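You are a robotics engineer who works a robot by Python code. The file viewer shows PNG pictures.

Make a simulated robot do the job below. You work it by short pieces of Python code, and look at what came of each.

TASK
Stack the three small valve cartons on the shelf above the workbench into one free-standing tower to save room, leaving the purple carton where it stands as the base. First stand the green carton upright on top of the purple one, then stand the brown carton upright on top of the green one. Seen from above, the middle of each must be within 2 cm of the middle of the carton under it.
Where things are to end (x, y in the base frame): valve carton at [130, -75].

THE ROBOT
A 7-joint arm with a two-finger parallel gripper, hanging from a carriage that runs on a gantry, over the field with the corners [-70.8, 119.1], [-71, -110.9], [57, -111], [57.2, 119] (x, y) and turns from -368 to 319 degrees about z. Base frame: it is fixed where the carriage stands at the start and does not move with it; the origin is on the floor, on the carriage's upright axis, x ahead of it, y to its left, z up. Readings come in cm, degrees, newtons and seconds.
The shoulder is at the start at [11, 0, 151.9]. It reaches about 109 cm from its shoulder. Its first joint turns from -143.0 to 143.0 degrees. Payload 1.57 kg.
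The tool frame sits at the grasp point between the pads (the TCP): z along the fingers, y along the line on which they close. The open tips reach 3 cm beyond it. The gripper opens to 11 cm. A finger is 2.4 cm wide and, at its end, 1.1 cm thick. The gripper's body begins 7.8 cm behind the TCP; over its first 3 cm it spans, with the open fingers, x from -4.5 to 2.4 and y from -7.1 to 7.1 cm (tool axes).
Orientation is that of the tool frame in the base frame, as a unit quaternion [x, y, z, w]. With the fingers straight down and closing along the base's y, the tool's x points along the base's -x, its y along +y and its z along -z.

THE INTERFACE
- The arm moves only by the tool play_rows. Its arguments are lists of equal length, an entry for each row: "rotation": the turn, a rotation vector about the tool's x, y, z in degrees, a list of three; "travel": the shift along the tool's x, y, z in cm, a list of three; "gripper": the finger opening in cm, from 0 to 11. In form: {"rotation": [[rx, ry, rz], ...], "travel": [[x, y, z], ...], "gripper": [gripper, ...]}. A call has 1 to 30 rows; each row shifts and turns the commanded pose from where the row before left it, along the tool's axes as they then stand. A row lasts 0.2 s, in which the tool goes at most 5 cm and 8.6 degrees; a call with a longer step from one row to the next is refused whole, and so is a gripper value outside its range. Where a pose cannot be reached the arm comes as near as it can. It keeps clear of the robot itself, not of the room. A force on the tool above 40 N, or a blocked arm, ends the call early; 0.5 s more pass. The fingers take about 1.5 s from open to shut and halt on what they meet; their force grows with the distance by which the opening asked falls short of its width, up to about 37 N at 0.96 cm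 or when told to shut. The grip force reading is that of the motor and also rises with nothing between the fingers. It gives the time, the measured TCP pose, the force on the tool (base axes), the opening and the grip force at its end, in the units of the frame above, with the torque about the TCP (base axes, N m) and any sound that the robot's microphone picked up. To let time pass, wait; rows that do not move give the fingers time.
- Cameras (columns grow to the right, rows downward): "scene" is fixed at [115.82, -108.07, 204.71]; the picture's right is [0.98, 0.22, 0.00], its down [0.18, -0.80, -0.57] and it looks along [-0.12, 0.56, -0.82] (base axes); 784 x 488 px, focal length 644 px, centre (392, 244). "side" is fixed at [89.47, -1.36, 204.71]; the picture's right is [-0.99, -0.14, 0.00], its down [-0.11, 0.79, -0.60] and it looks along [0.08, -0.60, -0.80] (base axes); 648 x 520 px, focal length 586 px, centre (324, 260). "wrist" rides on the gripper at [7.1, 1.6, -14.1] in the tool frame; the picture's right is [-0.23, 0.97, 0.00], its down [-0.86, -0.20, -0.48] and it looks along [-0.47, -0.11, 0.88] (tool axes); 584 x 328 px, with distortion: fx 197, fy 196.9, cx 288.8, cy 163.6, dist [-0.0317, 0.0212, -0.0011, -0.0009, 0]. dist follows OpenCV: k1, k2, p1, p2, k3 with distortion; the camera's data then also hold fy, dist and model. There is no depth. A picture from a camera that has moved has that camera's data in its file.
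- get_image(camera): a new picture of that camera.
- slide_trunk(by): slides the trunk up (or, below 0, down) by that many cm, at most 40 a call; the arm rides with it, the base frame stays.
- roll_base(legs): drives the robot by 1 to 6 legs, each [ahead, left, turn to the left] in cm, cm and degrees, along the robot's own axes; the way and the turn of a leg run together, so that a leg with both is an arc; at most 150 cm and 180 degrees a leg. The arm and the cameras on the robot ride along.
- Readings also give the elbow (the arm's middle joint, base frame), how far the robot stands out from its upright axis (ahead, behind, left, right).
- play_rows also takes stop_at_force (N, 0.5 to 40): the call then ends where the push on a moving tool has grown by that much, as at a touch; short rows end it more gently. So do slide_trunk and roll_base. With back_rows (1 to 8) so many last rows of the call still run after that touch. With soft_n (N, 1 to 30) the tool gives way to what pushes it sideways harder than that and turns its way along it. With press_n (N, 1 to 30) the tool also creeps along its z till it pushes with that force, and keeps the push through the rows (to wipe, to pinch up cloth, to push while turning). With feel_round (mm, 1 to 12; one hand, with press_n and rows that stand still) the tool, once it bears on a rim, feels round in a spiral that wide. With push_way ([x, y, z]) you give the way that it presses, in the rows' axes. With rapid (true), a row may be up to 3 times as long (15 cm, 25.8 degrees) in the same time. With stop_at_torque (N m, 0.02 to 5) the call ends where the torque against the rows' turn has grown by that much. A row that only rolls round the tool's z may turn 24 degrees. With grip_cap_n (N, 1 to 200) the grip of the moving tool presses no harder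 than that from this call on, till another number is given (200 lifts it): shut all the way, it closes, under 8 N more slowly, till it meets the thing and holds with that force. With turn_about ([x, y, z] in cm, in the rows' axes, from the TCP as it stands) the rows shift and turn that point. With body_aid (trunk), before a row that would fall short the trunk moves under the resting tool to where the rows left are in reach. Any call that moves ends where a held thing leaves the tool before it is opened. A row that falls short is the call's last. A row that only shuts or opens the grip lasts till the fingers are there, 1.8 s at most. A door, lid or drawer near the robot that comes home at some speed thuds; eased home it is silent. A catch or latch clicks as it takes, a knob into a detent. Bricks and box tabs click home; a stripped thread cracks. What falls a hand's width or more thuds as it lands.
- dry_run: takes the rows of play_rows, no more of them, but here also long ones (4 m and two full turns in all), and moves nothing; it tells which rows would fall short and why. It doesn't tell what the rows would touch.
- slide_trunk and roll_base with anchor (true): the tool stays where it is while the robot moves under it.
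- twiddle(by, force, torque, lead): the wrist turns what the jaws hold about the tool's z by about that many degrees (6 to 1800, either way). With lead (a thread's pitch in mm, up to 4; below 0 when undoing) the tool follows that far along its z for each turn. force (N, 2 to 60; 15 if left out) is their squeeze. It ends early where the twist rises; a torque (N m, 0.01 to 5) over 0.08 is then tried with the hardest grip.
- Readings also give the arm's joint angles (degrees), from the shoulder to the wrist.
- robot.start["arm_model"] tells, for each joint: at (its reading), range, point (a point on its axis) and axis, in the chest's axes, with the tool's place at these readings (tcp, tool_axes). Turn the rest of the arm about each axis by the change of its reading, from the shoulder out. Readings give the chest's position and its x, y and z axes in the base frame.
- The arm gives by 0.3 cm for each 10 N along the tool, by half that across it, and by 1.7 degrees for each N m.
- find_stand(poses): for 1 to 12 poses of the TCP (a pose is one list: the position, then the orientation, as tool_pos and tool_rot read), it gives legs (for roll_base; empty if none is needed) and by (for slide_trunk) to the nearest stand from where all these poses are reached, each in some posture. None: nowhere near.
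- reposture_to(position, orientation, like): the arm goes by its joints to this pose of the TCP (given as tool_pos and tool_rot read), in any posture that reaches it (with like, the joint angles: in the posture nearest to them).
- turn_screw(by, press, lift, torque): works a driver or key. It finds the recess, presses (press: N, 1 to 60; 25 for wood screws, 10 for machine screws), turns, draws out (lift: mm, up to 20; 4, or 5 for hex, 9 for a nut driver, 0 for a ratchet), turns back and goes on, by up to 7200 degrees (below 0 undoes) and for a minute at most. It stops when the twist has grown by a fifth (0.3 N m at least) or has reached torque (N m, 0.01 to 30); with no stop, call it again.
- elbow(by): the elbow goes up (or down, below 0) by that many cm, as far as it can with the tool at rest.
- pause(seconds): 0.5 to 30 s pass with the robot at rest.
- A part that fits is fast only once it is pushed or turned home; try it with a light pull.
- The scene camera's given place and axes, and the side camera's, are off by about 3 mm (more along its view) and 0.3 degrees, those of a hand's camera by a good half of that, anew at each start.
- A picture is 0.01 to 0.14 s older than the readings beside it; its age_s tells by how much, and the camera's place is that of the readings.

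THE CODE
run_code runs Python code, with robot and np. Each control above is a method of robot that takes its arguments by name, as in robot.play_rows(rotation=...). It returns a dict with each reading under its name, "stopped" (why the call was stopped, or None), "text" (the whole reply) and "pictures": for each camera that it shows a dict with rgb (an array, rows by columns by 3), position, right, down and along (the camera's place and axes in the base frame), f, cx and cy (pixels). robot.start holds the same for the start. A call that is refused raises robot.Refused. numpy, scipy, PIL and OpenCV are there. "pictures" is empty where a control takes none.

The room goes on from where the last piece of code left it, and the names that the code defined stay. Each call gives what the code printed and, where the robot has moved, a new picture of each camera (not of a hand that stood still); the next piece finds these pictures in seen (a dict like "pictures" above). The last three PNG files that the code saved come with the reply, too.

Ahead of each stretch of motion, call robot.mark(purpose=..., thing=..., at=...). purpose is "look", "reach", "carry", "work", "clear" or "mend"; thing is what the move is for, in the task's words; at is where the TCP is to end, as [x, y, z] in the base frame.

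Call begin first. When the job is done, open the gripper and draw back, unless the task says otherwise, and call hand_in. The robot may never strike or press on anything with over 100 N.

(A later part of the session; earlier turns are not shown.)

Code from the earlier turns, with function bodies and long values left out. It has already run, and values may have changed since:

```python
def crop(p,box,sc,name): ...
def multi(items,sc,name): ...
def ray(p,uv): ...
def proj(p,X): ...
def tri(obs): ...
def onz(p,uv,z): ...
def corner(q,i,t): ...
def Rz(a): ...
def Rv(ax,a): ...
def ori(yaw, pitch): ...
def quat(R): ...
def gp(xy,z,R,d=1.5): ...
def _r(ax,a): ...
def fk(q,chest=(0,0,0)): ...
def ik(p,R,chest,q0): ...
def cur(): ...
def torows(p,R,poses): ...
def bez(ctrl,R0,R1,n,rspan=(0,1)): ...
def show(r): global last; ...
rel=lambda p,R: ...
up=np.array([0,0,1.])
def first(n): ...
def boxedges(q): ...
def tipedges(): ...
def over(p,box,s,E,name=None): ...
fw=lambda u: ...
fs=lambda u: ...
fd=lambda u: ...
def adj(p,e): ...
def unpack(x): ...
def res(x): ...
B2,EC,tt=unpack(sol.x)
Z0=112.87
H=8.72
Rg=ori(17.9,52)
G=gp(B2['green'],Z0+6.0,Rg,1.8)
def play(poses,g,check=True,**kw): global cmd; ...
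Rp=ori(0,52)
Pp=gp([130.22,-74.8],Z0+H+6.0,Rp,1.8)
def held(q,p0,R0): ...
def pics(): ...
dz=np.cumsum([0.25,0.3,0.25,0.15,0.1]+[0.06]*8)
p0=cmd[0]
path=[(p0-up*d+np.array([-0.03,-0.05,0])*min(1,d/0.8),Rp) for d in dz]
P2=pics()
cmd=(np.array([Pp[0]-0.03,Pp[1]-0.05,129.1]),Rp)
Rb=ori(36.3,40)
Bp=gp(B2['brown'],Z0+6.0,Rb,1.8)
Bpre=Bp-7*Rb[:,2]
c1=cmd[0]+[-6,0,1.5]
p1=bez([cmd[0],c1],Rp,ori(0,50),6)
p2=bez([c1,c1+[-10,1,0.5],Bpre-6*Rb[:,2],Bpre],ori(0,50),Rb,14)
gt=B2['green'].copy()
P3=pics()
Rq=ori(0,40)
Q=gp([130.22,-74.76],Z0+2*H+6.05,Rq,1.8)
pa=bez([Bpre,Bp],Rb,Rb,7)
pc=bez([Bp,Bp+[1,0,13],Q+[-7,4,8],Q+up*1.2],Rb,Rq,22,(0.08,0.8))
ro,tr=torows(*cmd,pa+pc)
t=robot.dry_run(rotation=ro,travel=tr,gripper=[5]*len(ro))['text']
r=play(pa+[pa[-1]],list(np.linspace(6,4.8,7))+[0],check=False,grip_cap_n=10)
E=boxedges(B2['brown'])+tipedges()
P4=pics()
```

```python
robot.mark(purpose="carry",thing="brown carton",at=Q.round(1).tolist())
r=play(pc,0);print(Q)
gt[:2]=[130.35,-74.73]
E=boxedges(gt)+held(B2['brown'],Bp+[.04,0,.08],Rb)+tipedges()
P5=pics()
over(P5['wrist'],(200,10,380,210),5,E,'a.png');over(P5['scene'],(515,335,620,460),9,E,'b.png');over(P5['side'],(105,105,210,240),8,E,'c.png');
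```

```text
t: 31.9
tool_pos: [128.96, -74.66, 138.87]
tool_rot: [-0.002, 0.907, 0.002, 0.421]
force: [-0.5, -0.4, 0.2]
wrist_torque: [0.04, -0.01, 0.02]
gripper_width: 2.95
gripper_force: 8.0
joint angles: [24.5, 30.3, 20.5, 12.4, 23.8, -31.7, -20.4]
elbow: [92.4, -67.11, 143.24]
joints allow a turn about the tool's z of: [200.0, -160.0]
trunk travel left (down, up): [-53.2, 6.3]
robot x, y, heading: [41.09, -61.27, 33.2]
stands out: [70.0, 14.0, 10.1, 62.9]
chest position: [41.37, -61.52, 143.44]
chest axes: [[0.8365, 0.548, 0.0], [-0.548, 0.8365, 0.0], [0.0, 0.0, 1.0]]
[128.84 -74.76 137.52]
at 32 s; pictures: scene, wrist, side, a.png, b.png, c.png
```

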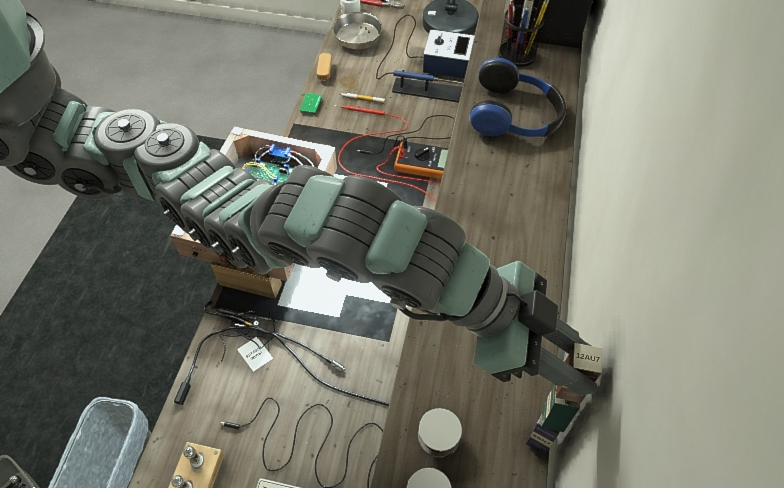

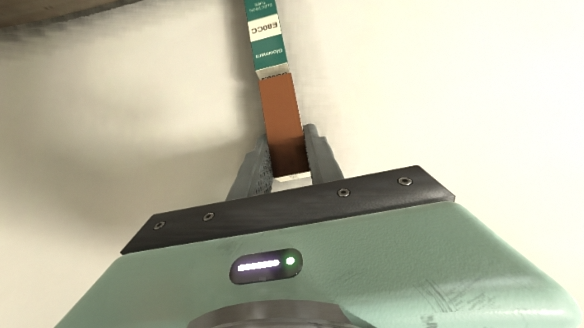

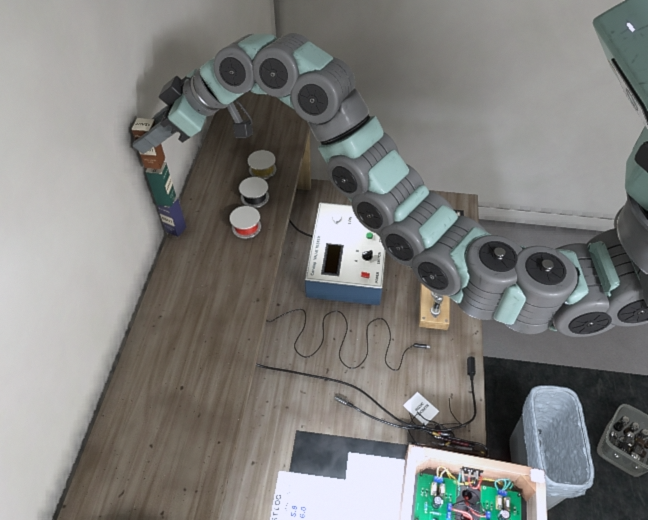

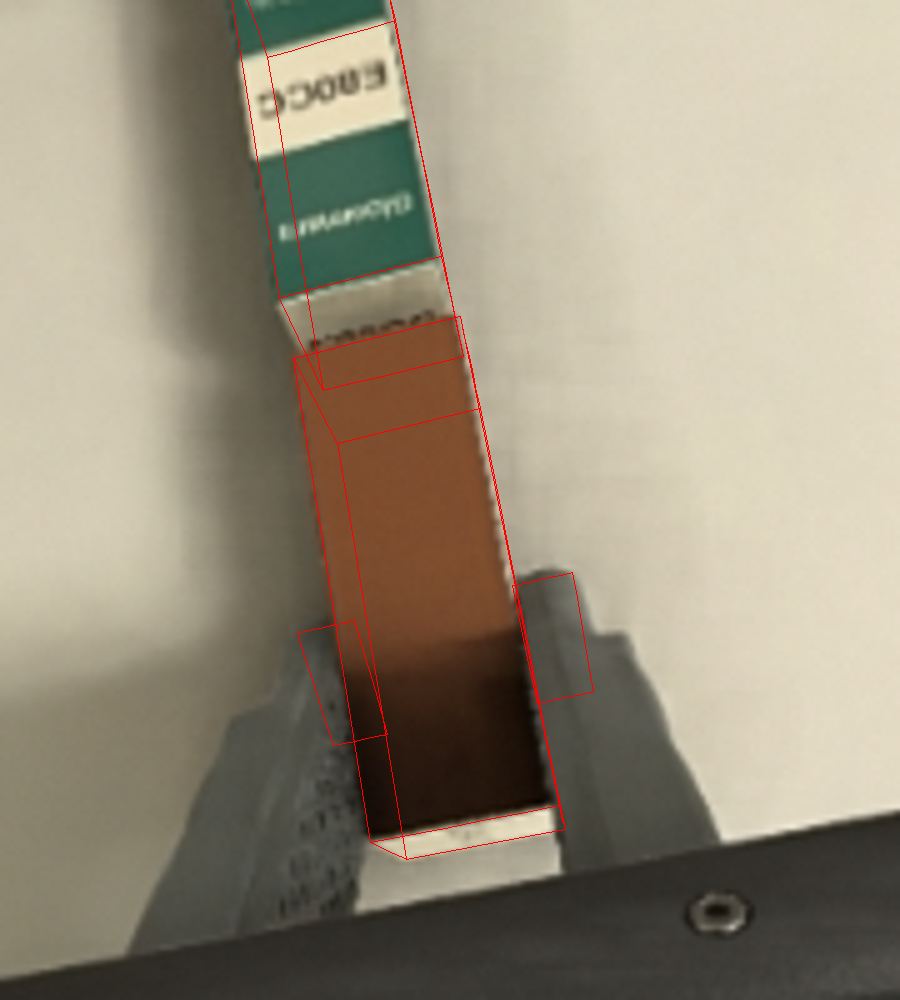

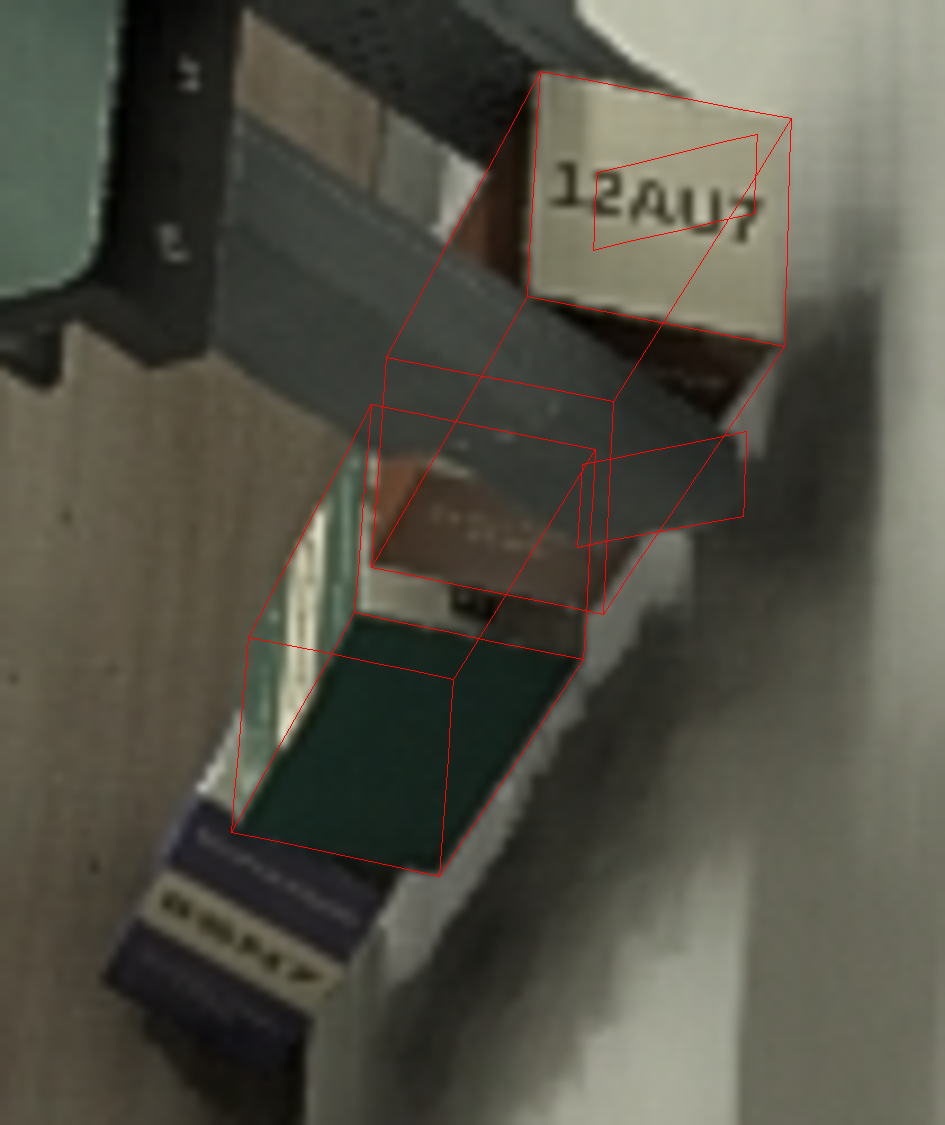

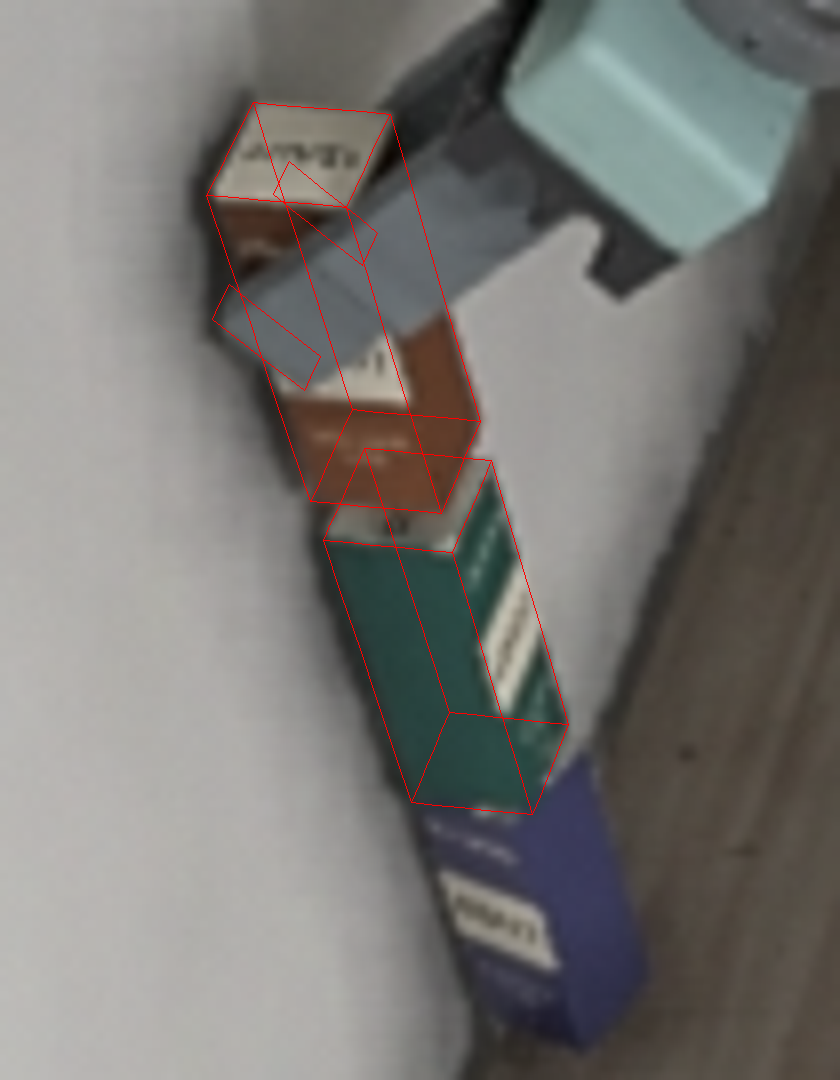

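```python
dz=np.cumsum([0.25,0.3,0.25,0.17,0.1]+[0.05]*10)
p0=cmd[0]
path=[(p0-up*d+np.array([-0.02,-0.02,0])*min(1,d/0.8),Rq) for d in dz]
r=play(path,0,stop_at_force=2.0)
P5=pics()
over(P5['wrist'],(200,0,380,200),5,[],'a.png');over(P5['scene'],(515,335,620,460),9,boxedges(gt),'b.png');over(P5['side'],(105,105,210,240),8,[],'c.png');
```

```text
t: 34.4
tool_pos: [128.88, -74.84, 137.56]
tool_rot: [0.0, 0.907, 0.001, 0.421]
force: [0.1, 1.1, 0.6]
wrist_torque: [0.01, -0.05, 0.01]
gripper_width: 2.95
gripper_force: 7.7
joint angles: [24.2, 29.6, 21.0, 12.7, 25.3, -31.5, -20.1]
elbow: [92.41, -67.31, 142.21]
joints allow a turn about the tool's z of: [210.0, -160.0]
trunk travel left (down, up): [-53.2, 6.3]
robot x, y, heading: [41.09, -61.27, 33.2]
stands out: [69.9, 14.0, 10.0, 62.9]
chest position: [41.38, -61.53, 143.44]
chest axes: [[0.8365, 0.548, 0.0001], [-0.548, 0.8365, -0.0001], [-0.0001, 0.0, 1.0]]
stopped in row 10: the force on the tool changed by as much as was asked; the commanded pose now lies on the row's line, as far along as the tool got
at 34 s; pictures: scene, wrist, side, a.png, b.png, c.png
```

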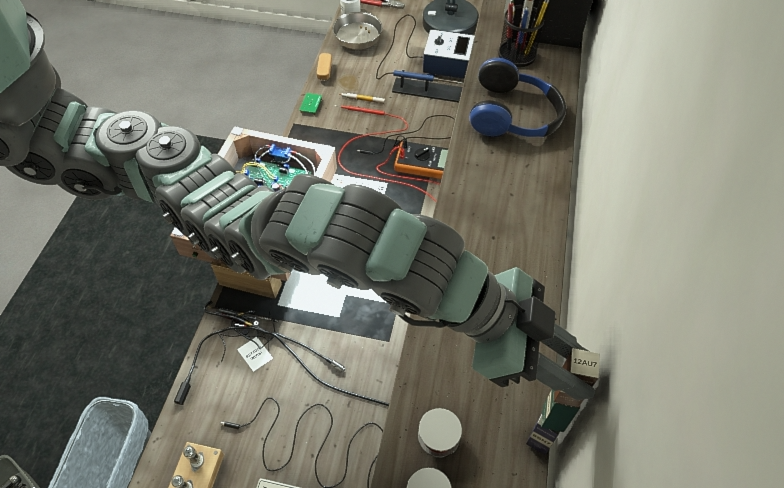

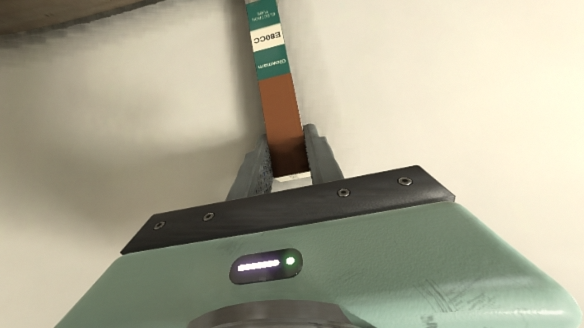

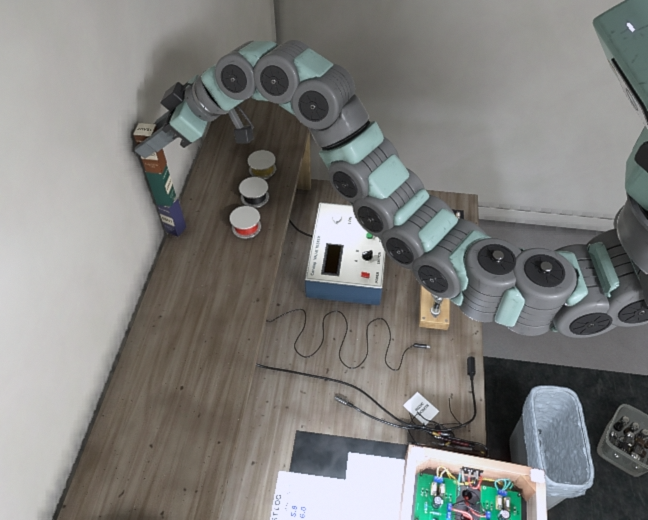

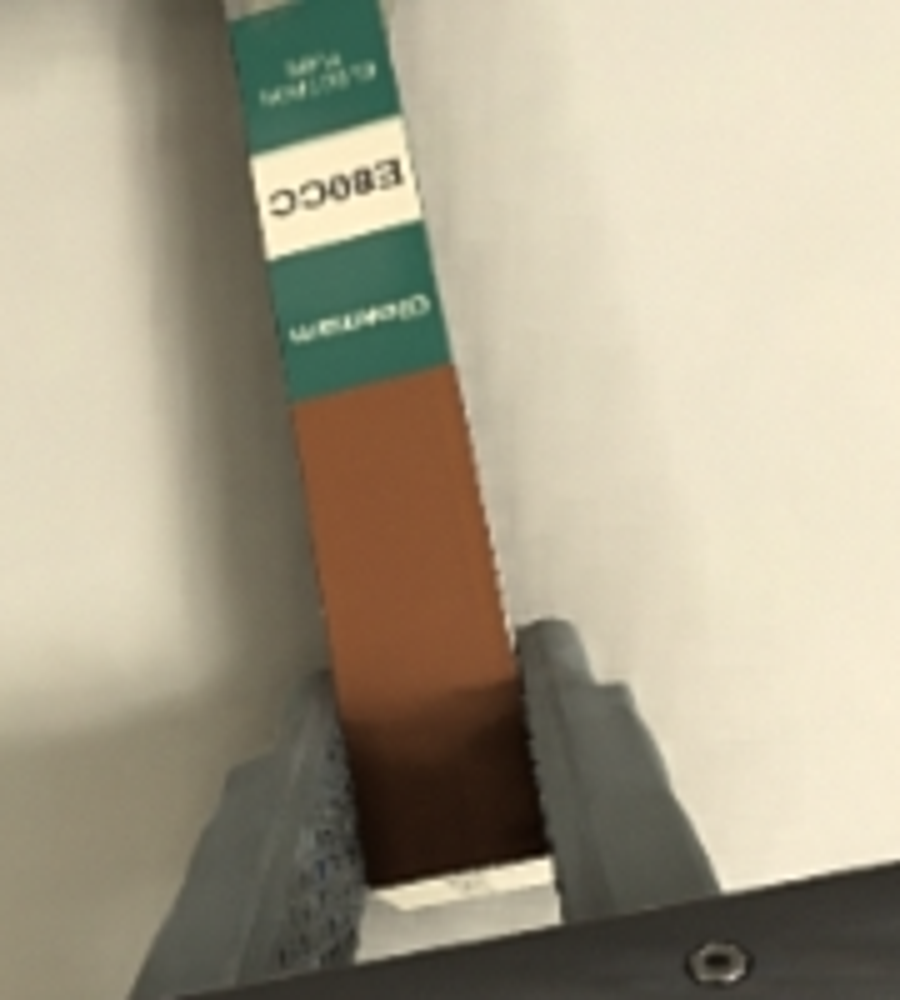

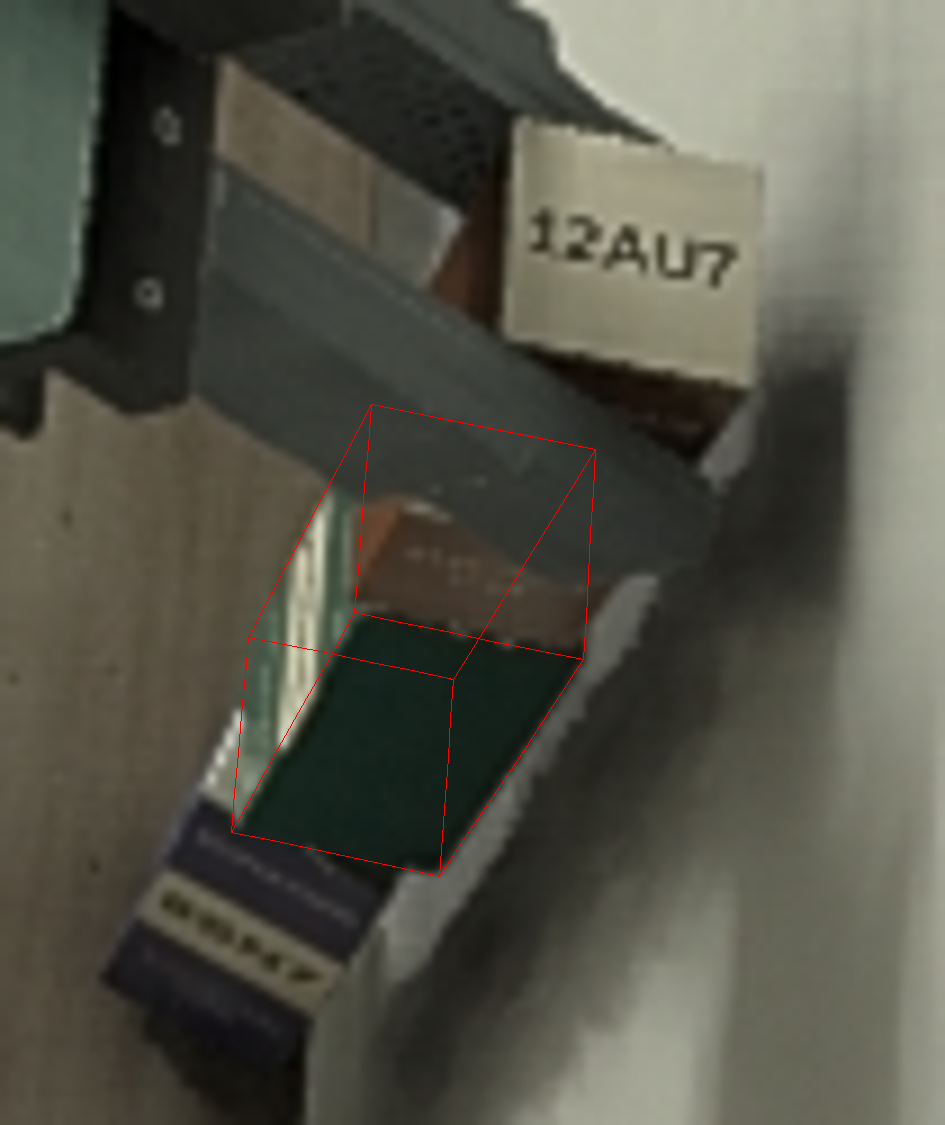

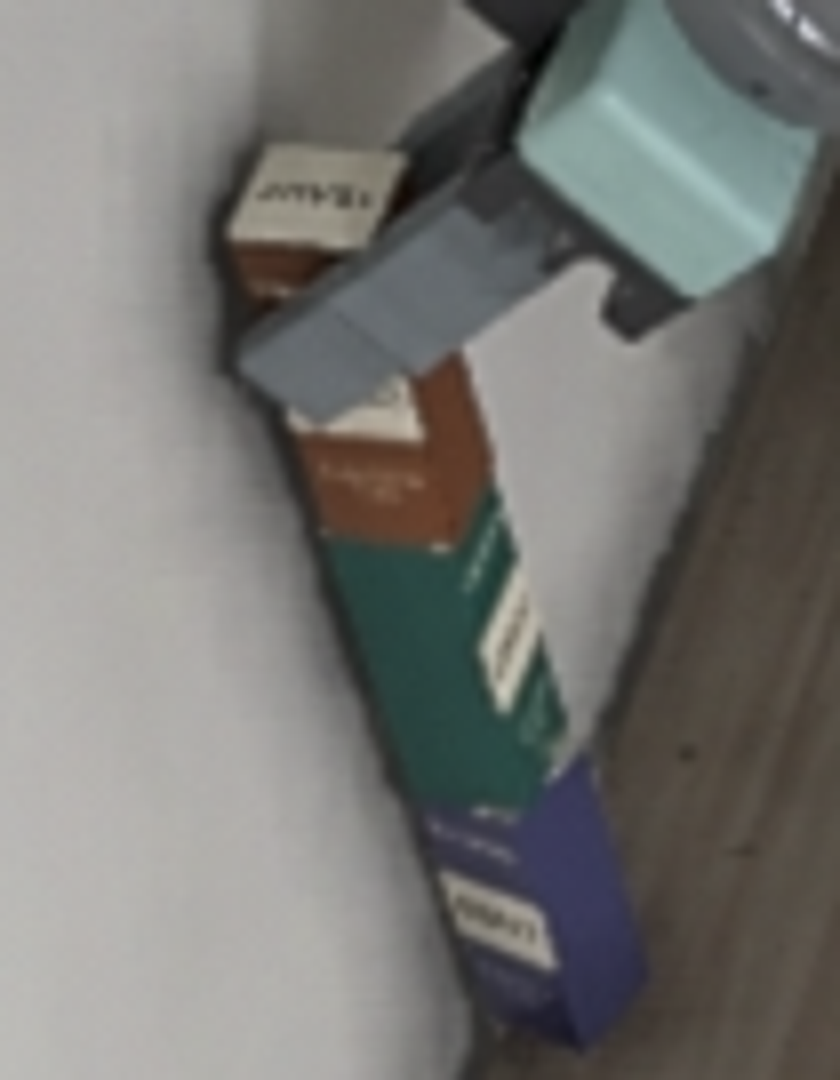

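```python
cmd=(Q+[-0.02,-0.02,0],Rq)
c2=cmd[0]+[-15,0,1.0]
p1=bez([cmd[0],c2],Rq,ori(0,34),10)
ro,tr=torows(*cmd,p1);t=robot.dry_run(rotation=ro,travel=tr,gripper=[7]*len(ro))['text'];print(t)
assert 'every row' in t
robot.mark(purpose="clear",thing="brown carton",at=c2.round(1).tolist())
r=play([cmd]+p1,[6.0]+[8.0]*10,check=False)
bt=gt.copy();bt[:3]=[130.28,-74.73,Z0+2*H]
E=boxedges(B2['purple'])+boxedges(gt)+boxedges(bt)
P6=pics()
over(P6['wrist'],(200,0,380,200),5,E,'a.png');over(P6['scene'],(515,335,620,460),9,E,'b.png');over(P6['side'],(105,105,210,240),8,E,'c.png');
```

```text
every row is in reach
t: 37.8
tool_pos: [113.87, -74.69, 138.61]
tool_rot: [-0.001, 0.882, -0.001, 0.471]
force: [-0.3, -0.1, -0.1]
wrist_torque: [0.03, 0.01, 0.0]
gripper_width: 7.95
gripper_force: 0.0
joint angles: [43.9, 21.3, 29.6, 26.8, 71.1, -34.7, 11.7]
elbow: [78.99, -79.18, 136.45]
joints allow a turn about the tool's z of: [160.0, -180.0]
trunk travel left (down, up): [-53.2, 6.3]
robot x, y, heading: [41.1, -61.28, 33.2]
stands out: [58.8, 14.0, 10.7, 56.8]
chest position: [41.38, -61.53, 143.46]
chest axes: [[0.8365, 0.5479, 0.0], [-0.5479, 0.8365, 0.0], [0.0, 0.0, 1.0]]
at 38 s; pictures: scene, wrist, side, a.png, b.png, c.png
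```

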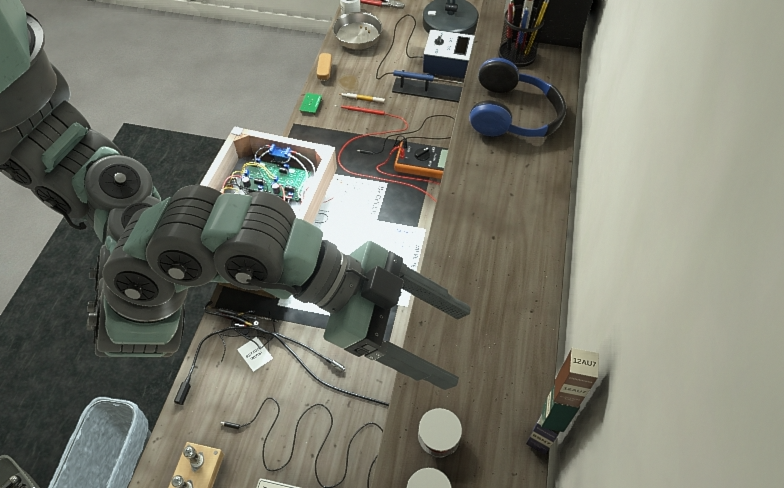

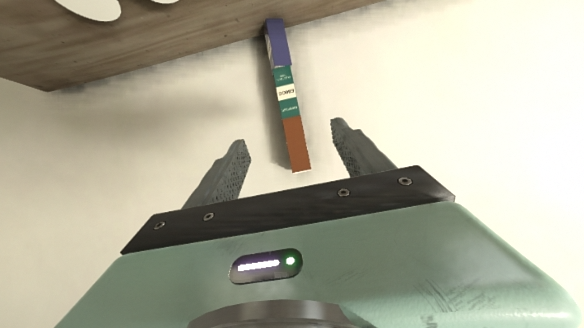

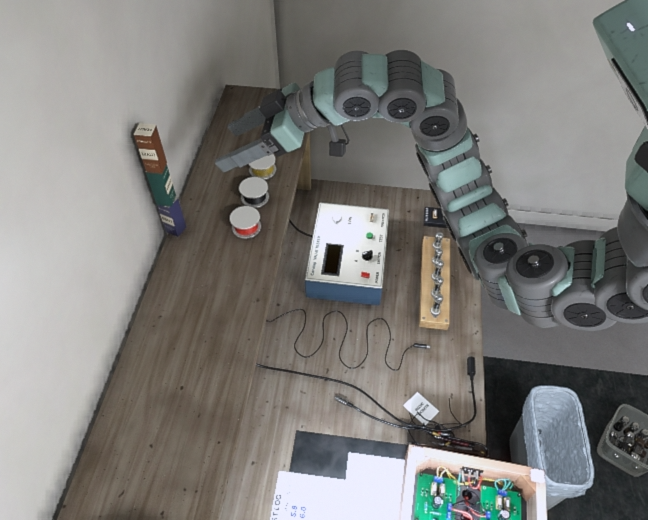

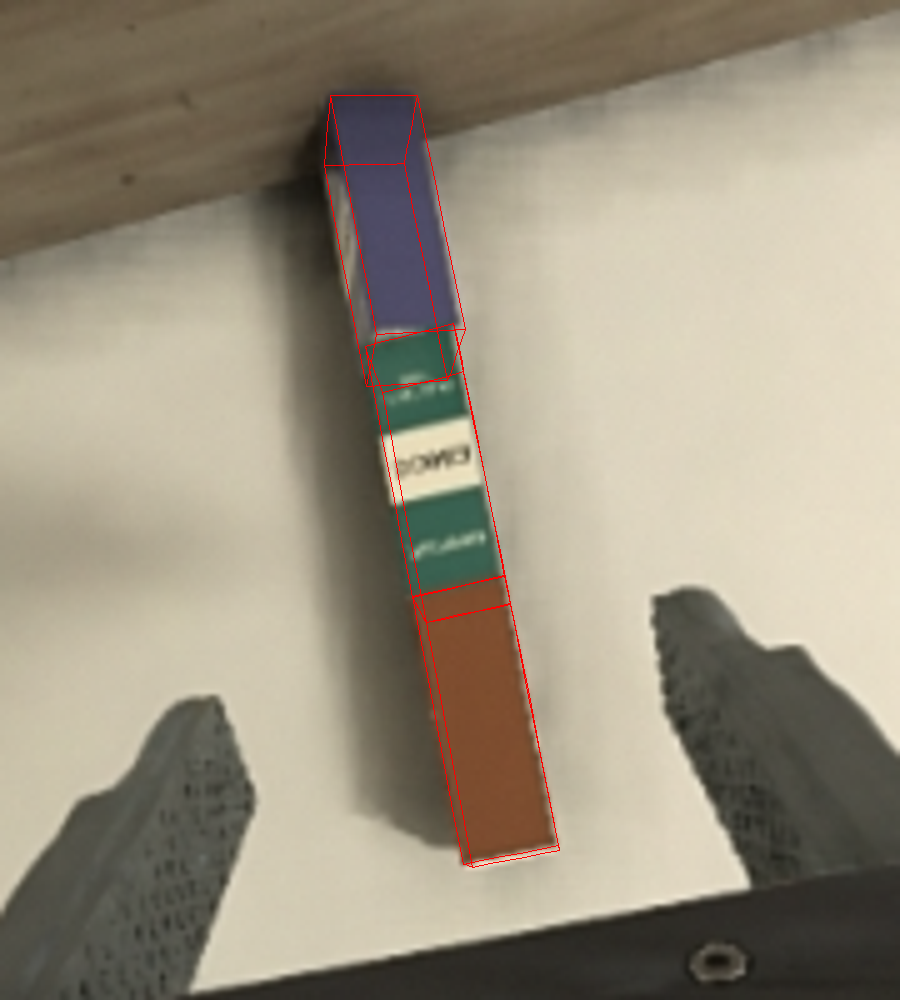

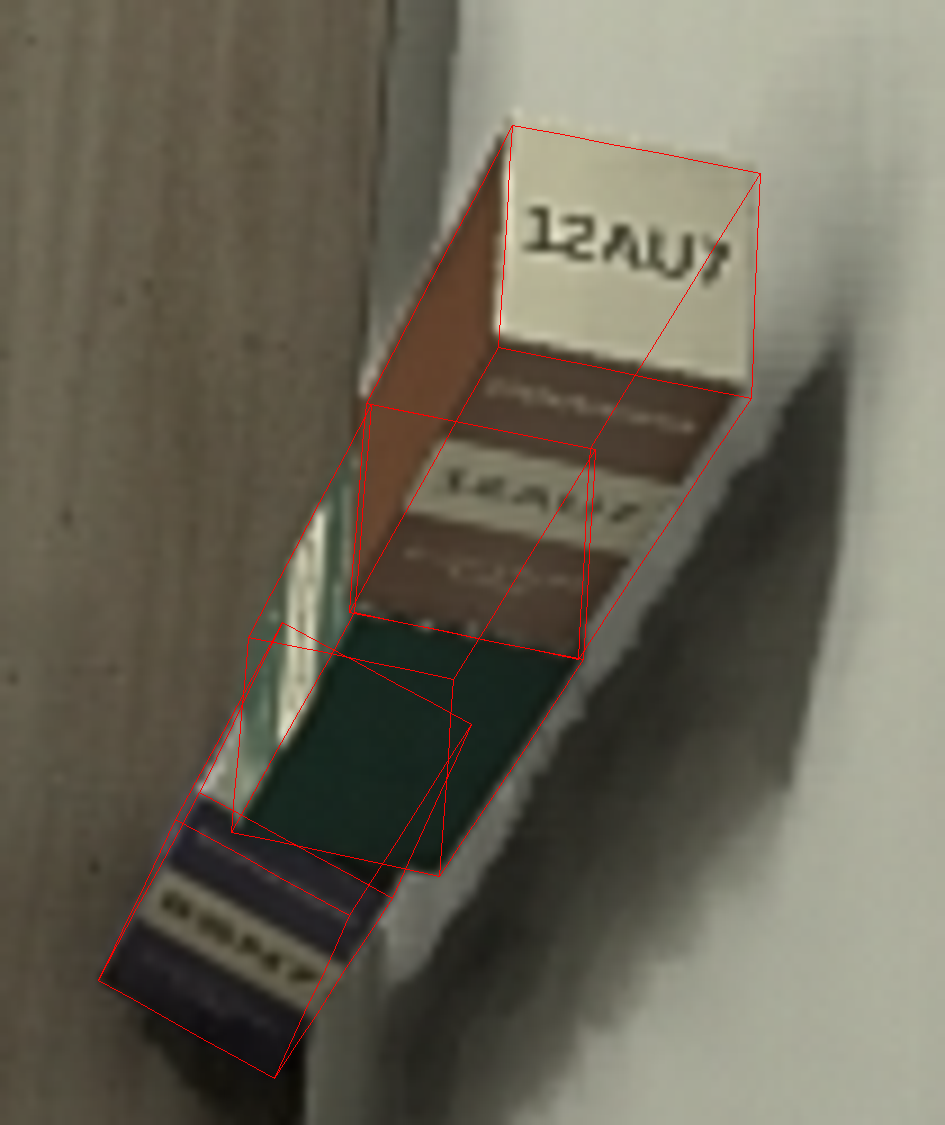

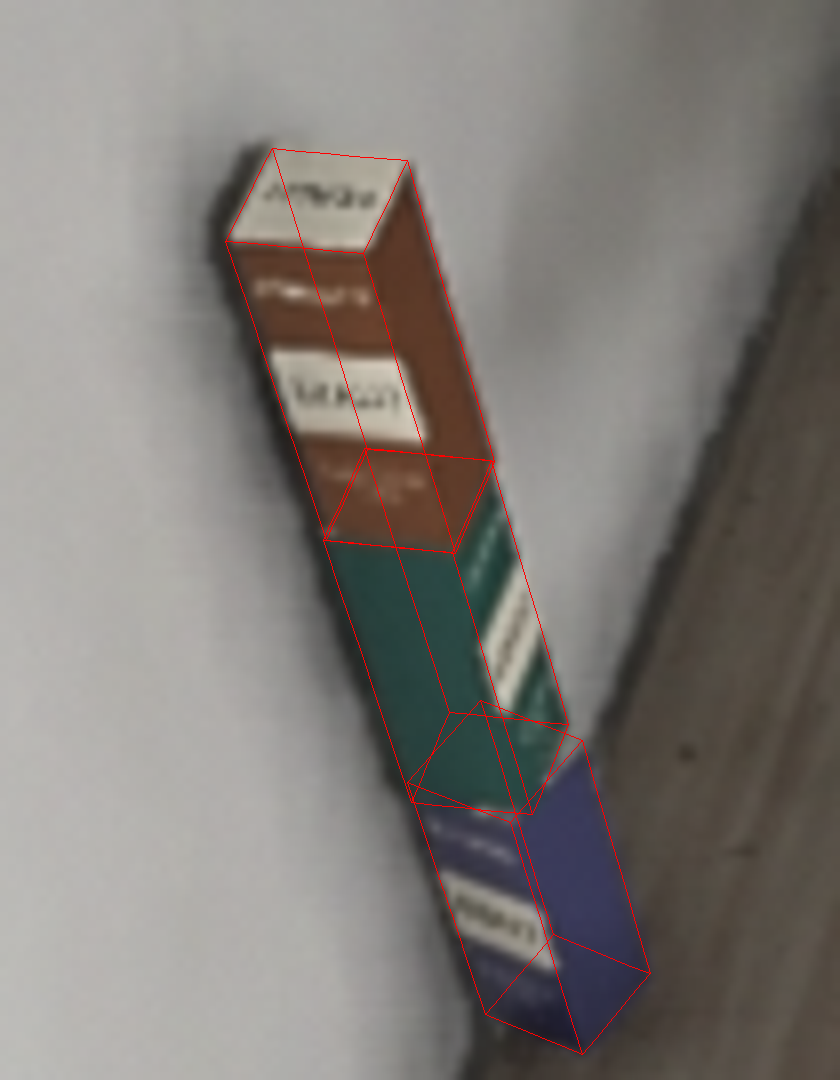

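Request:
hand_in()

```text
Handed in.
```

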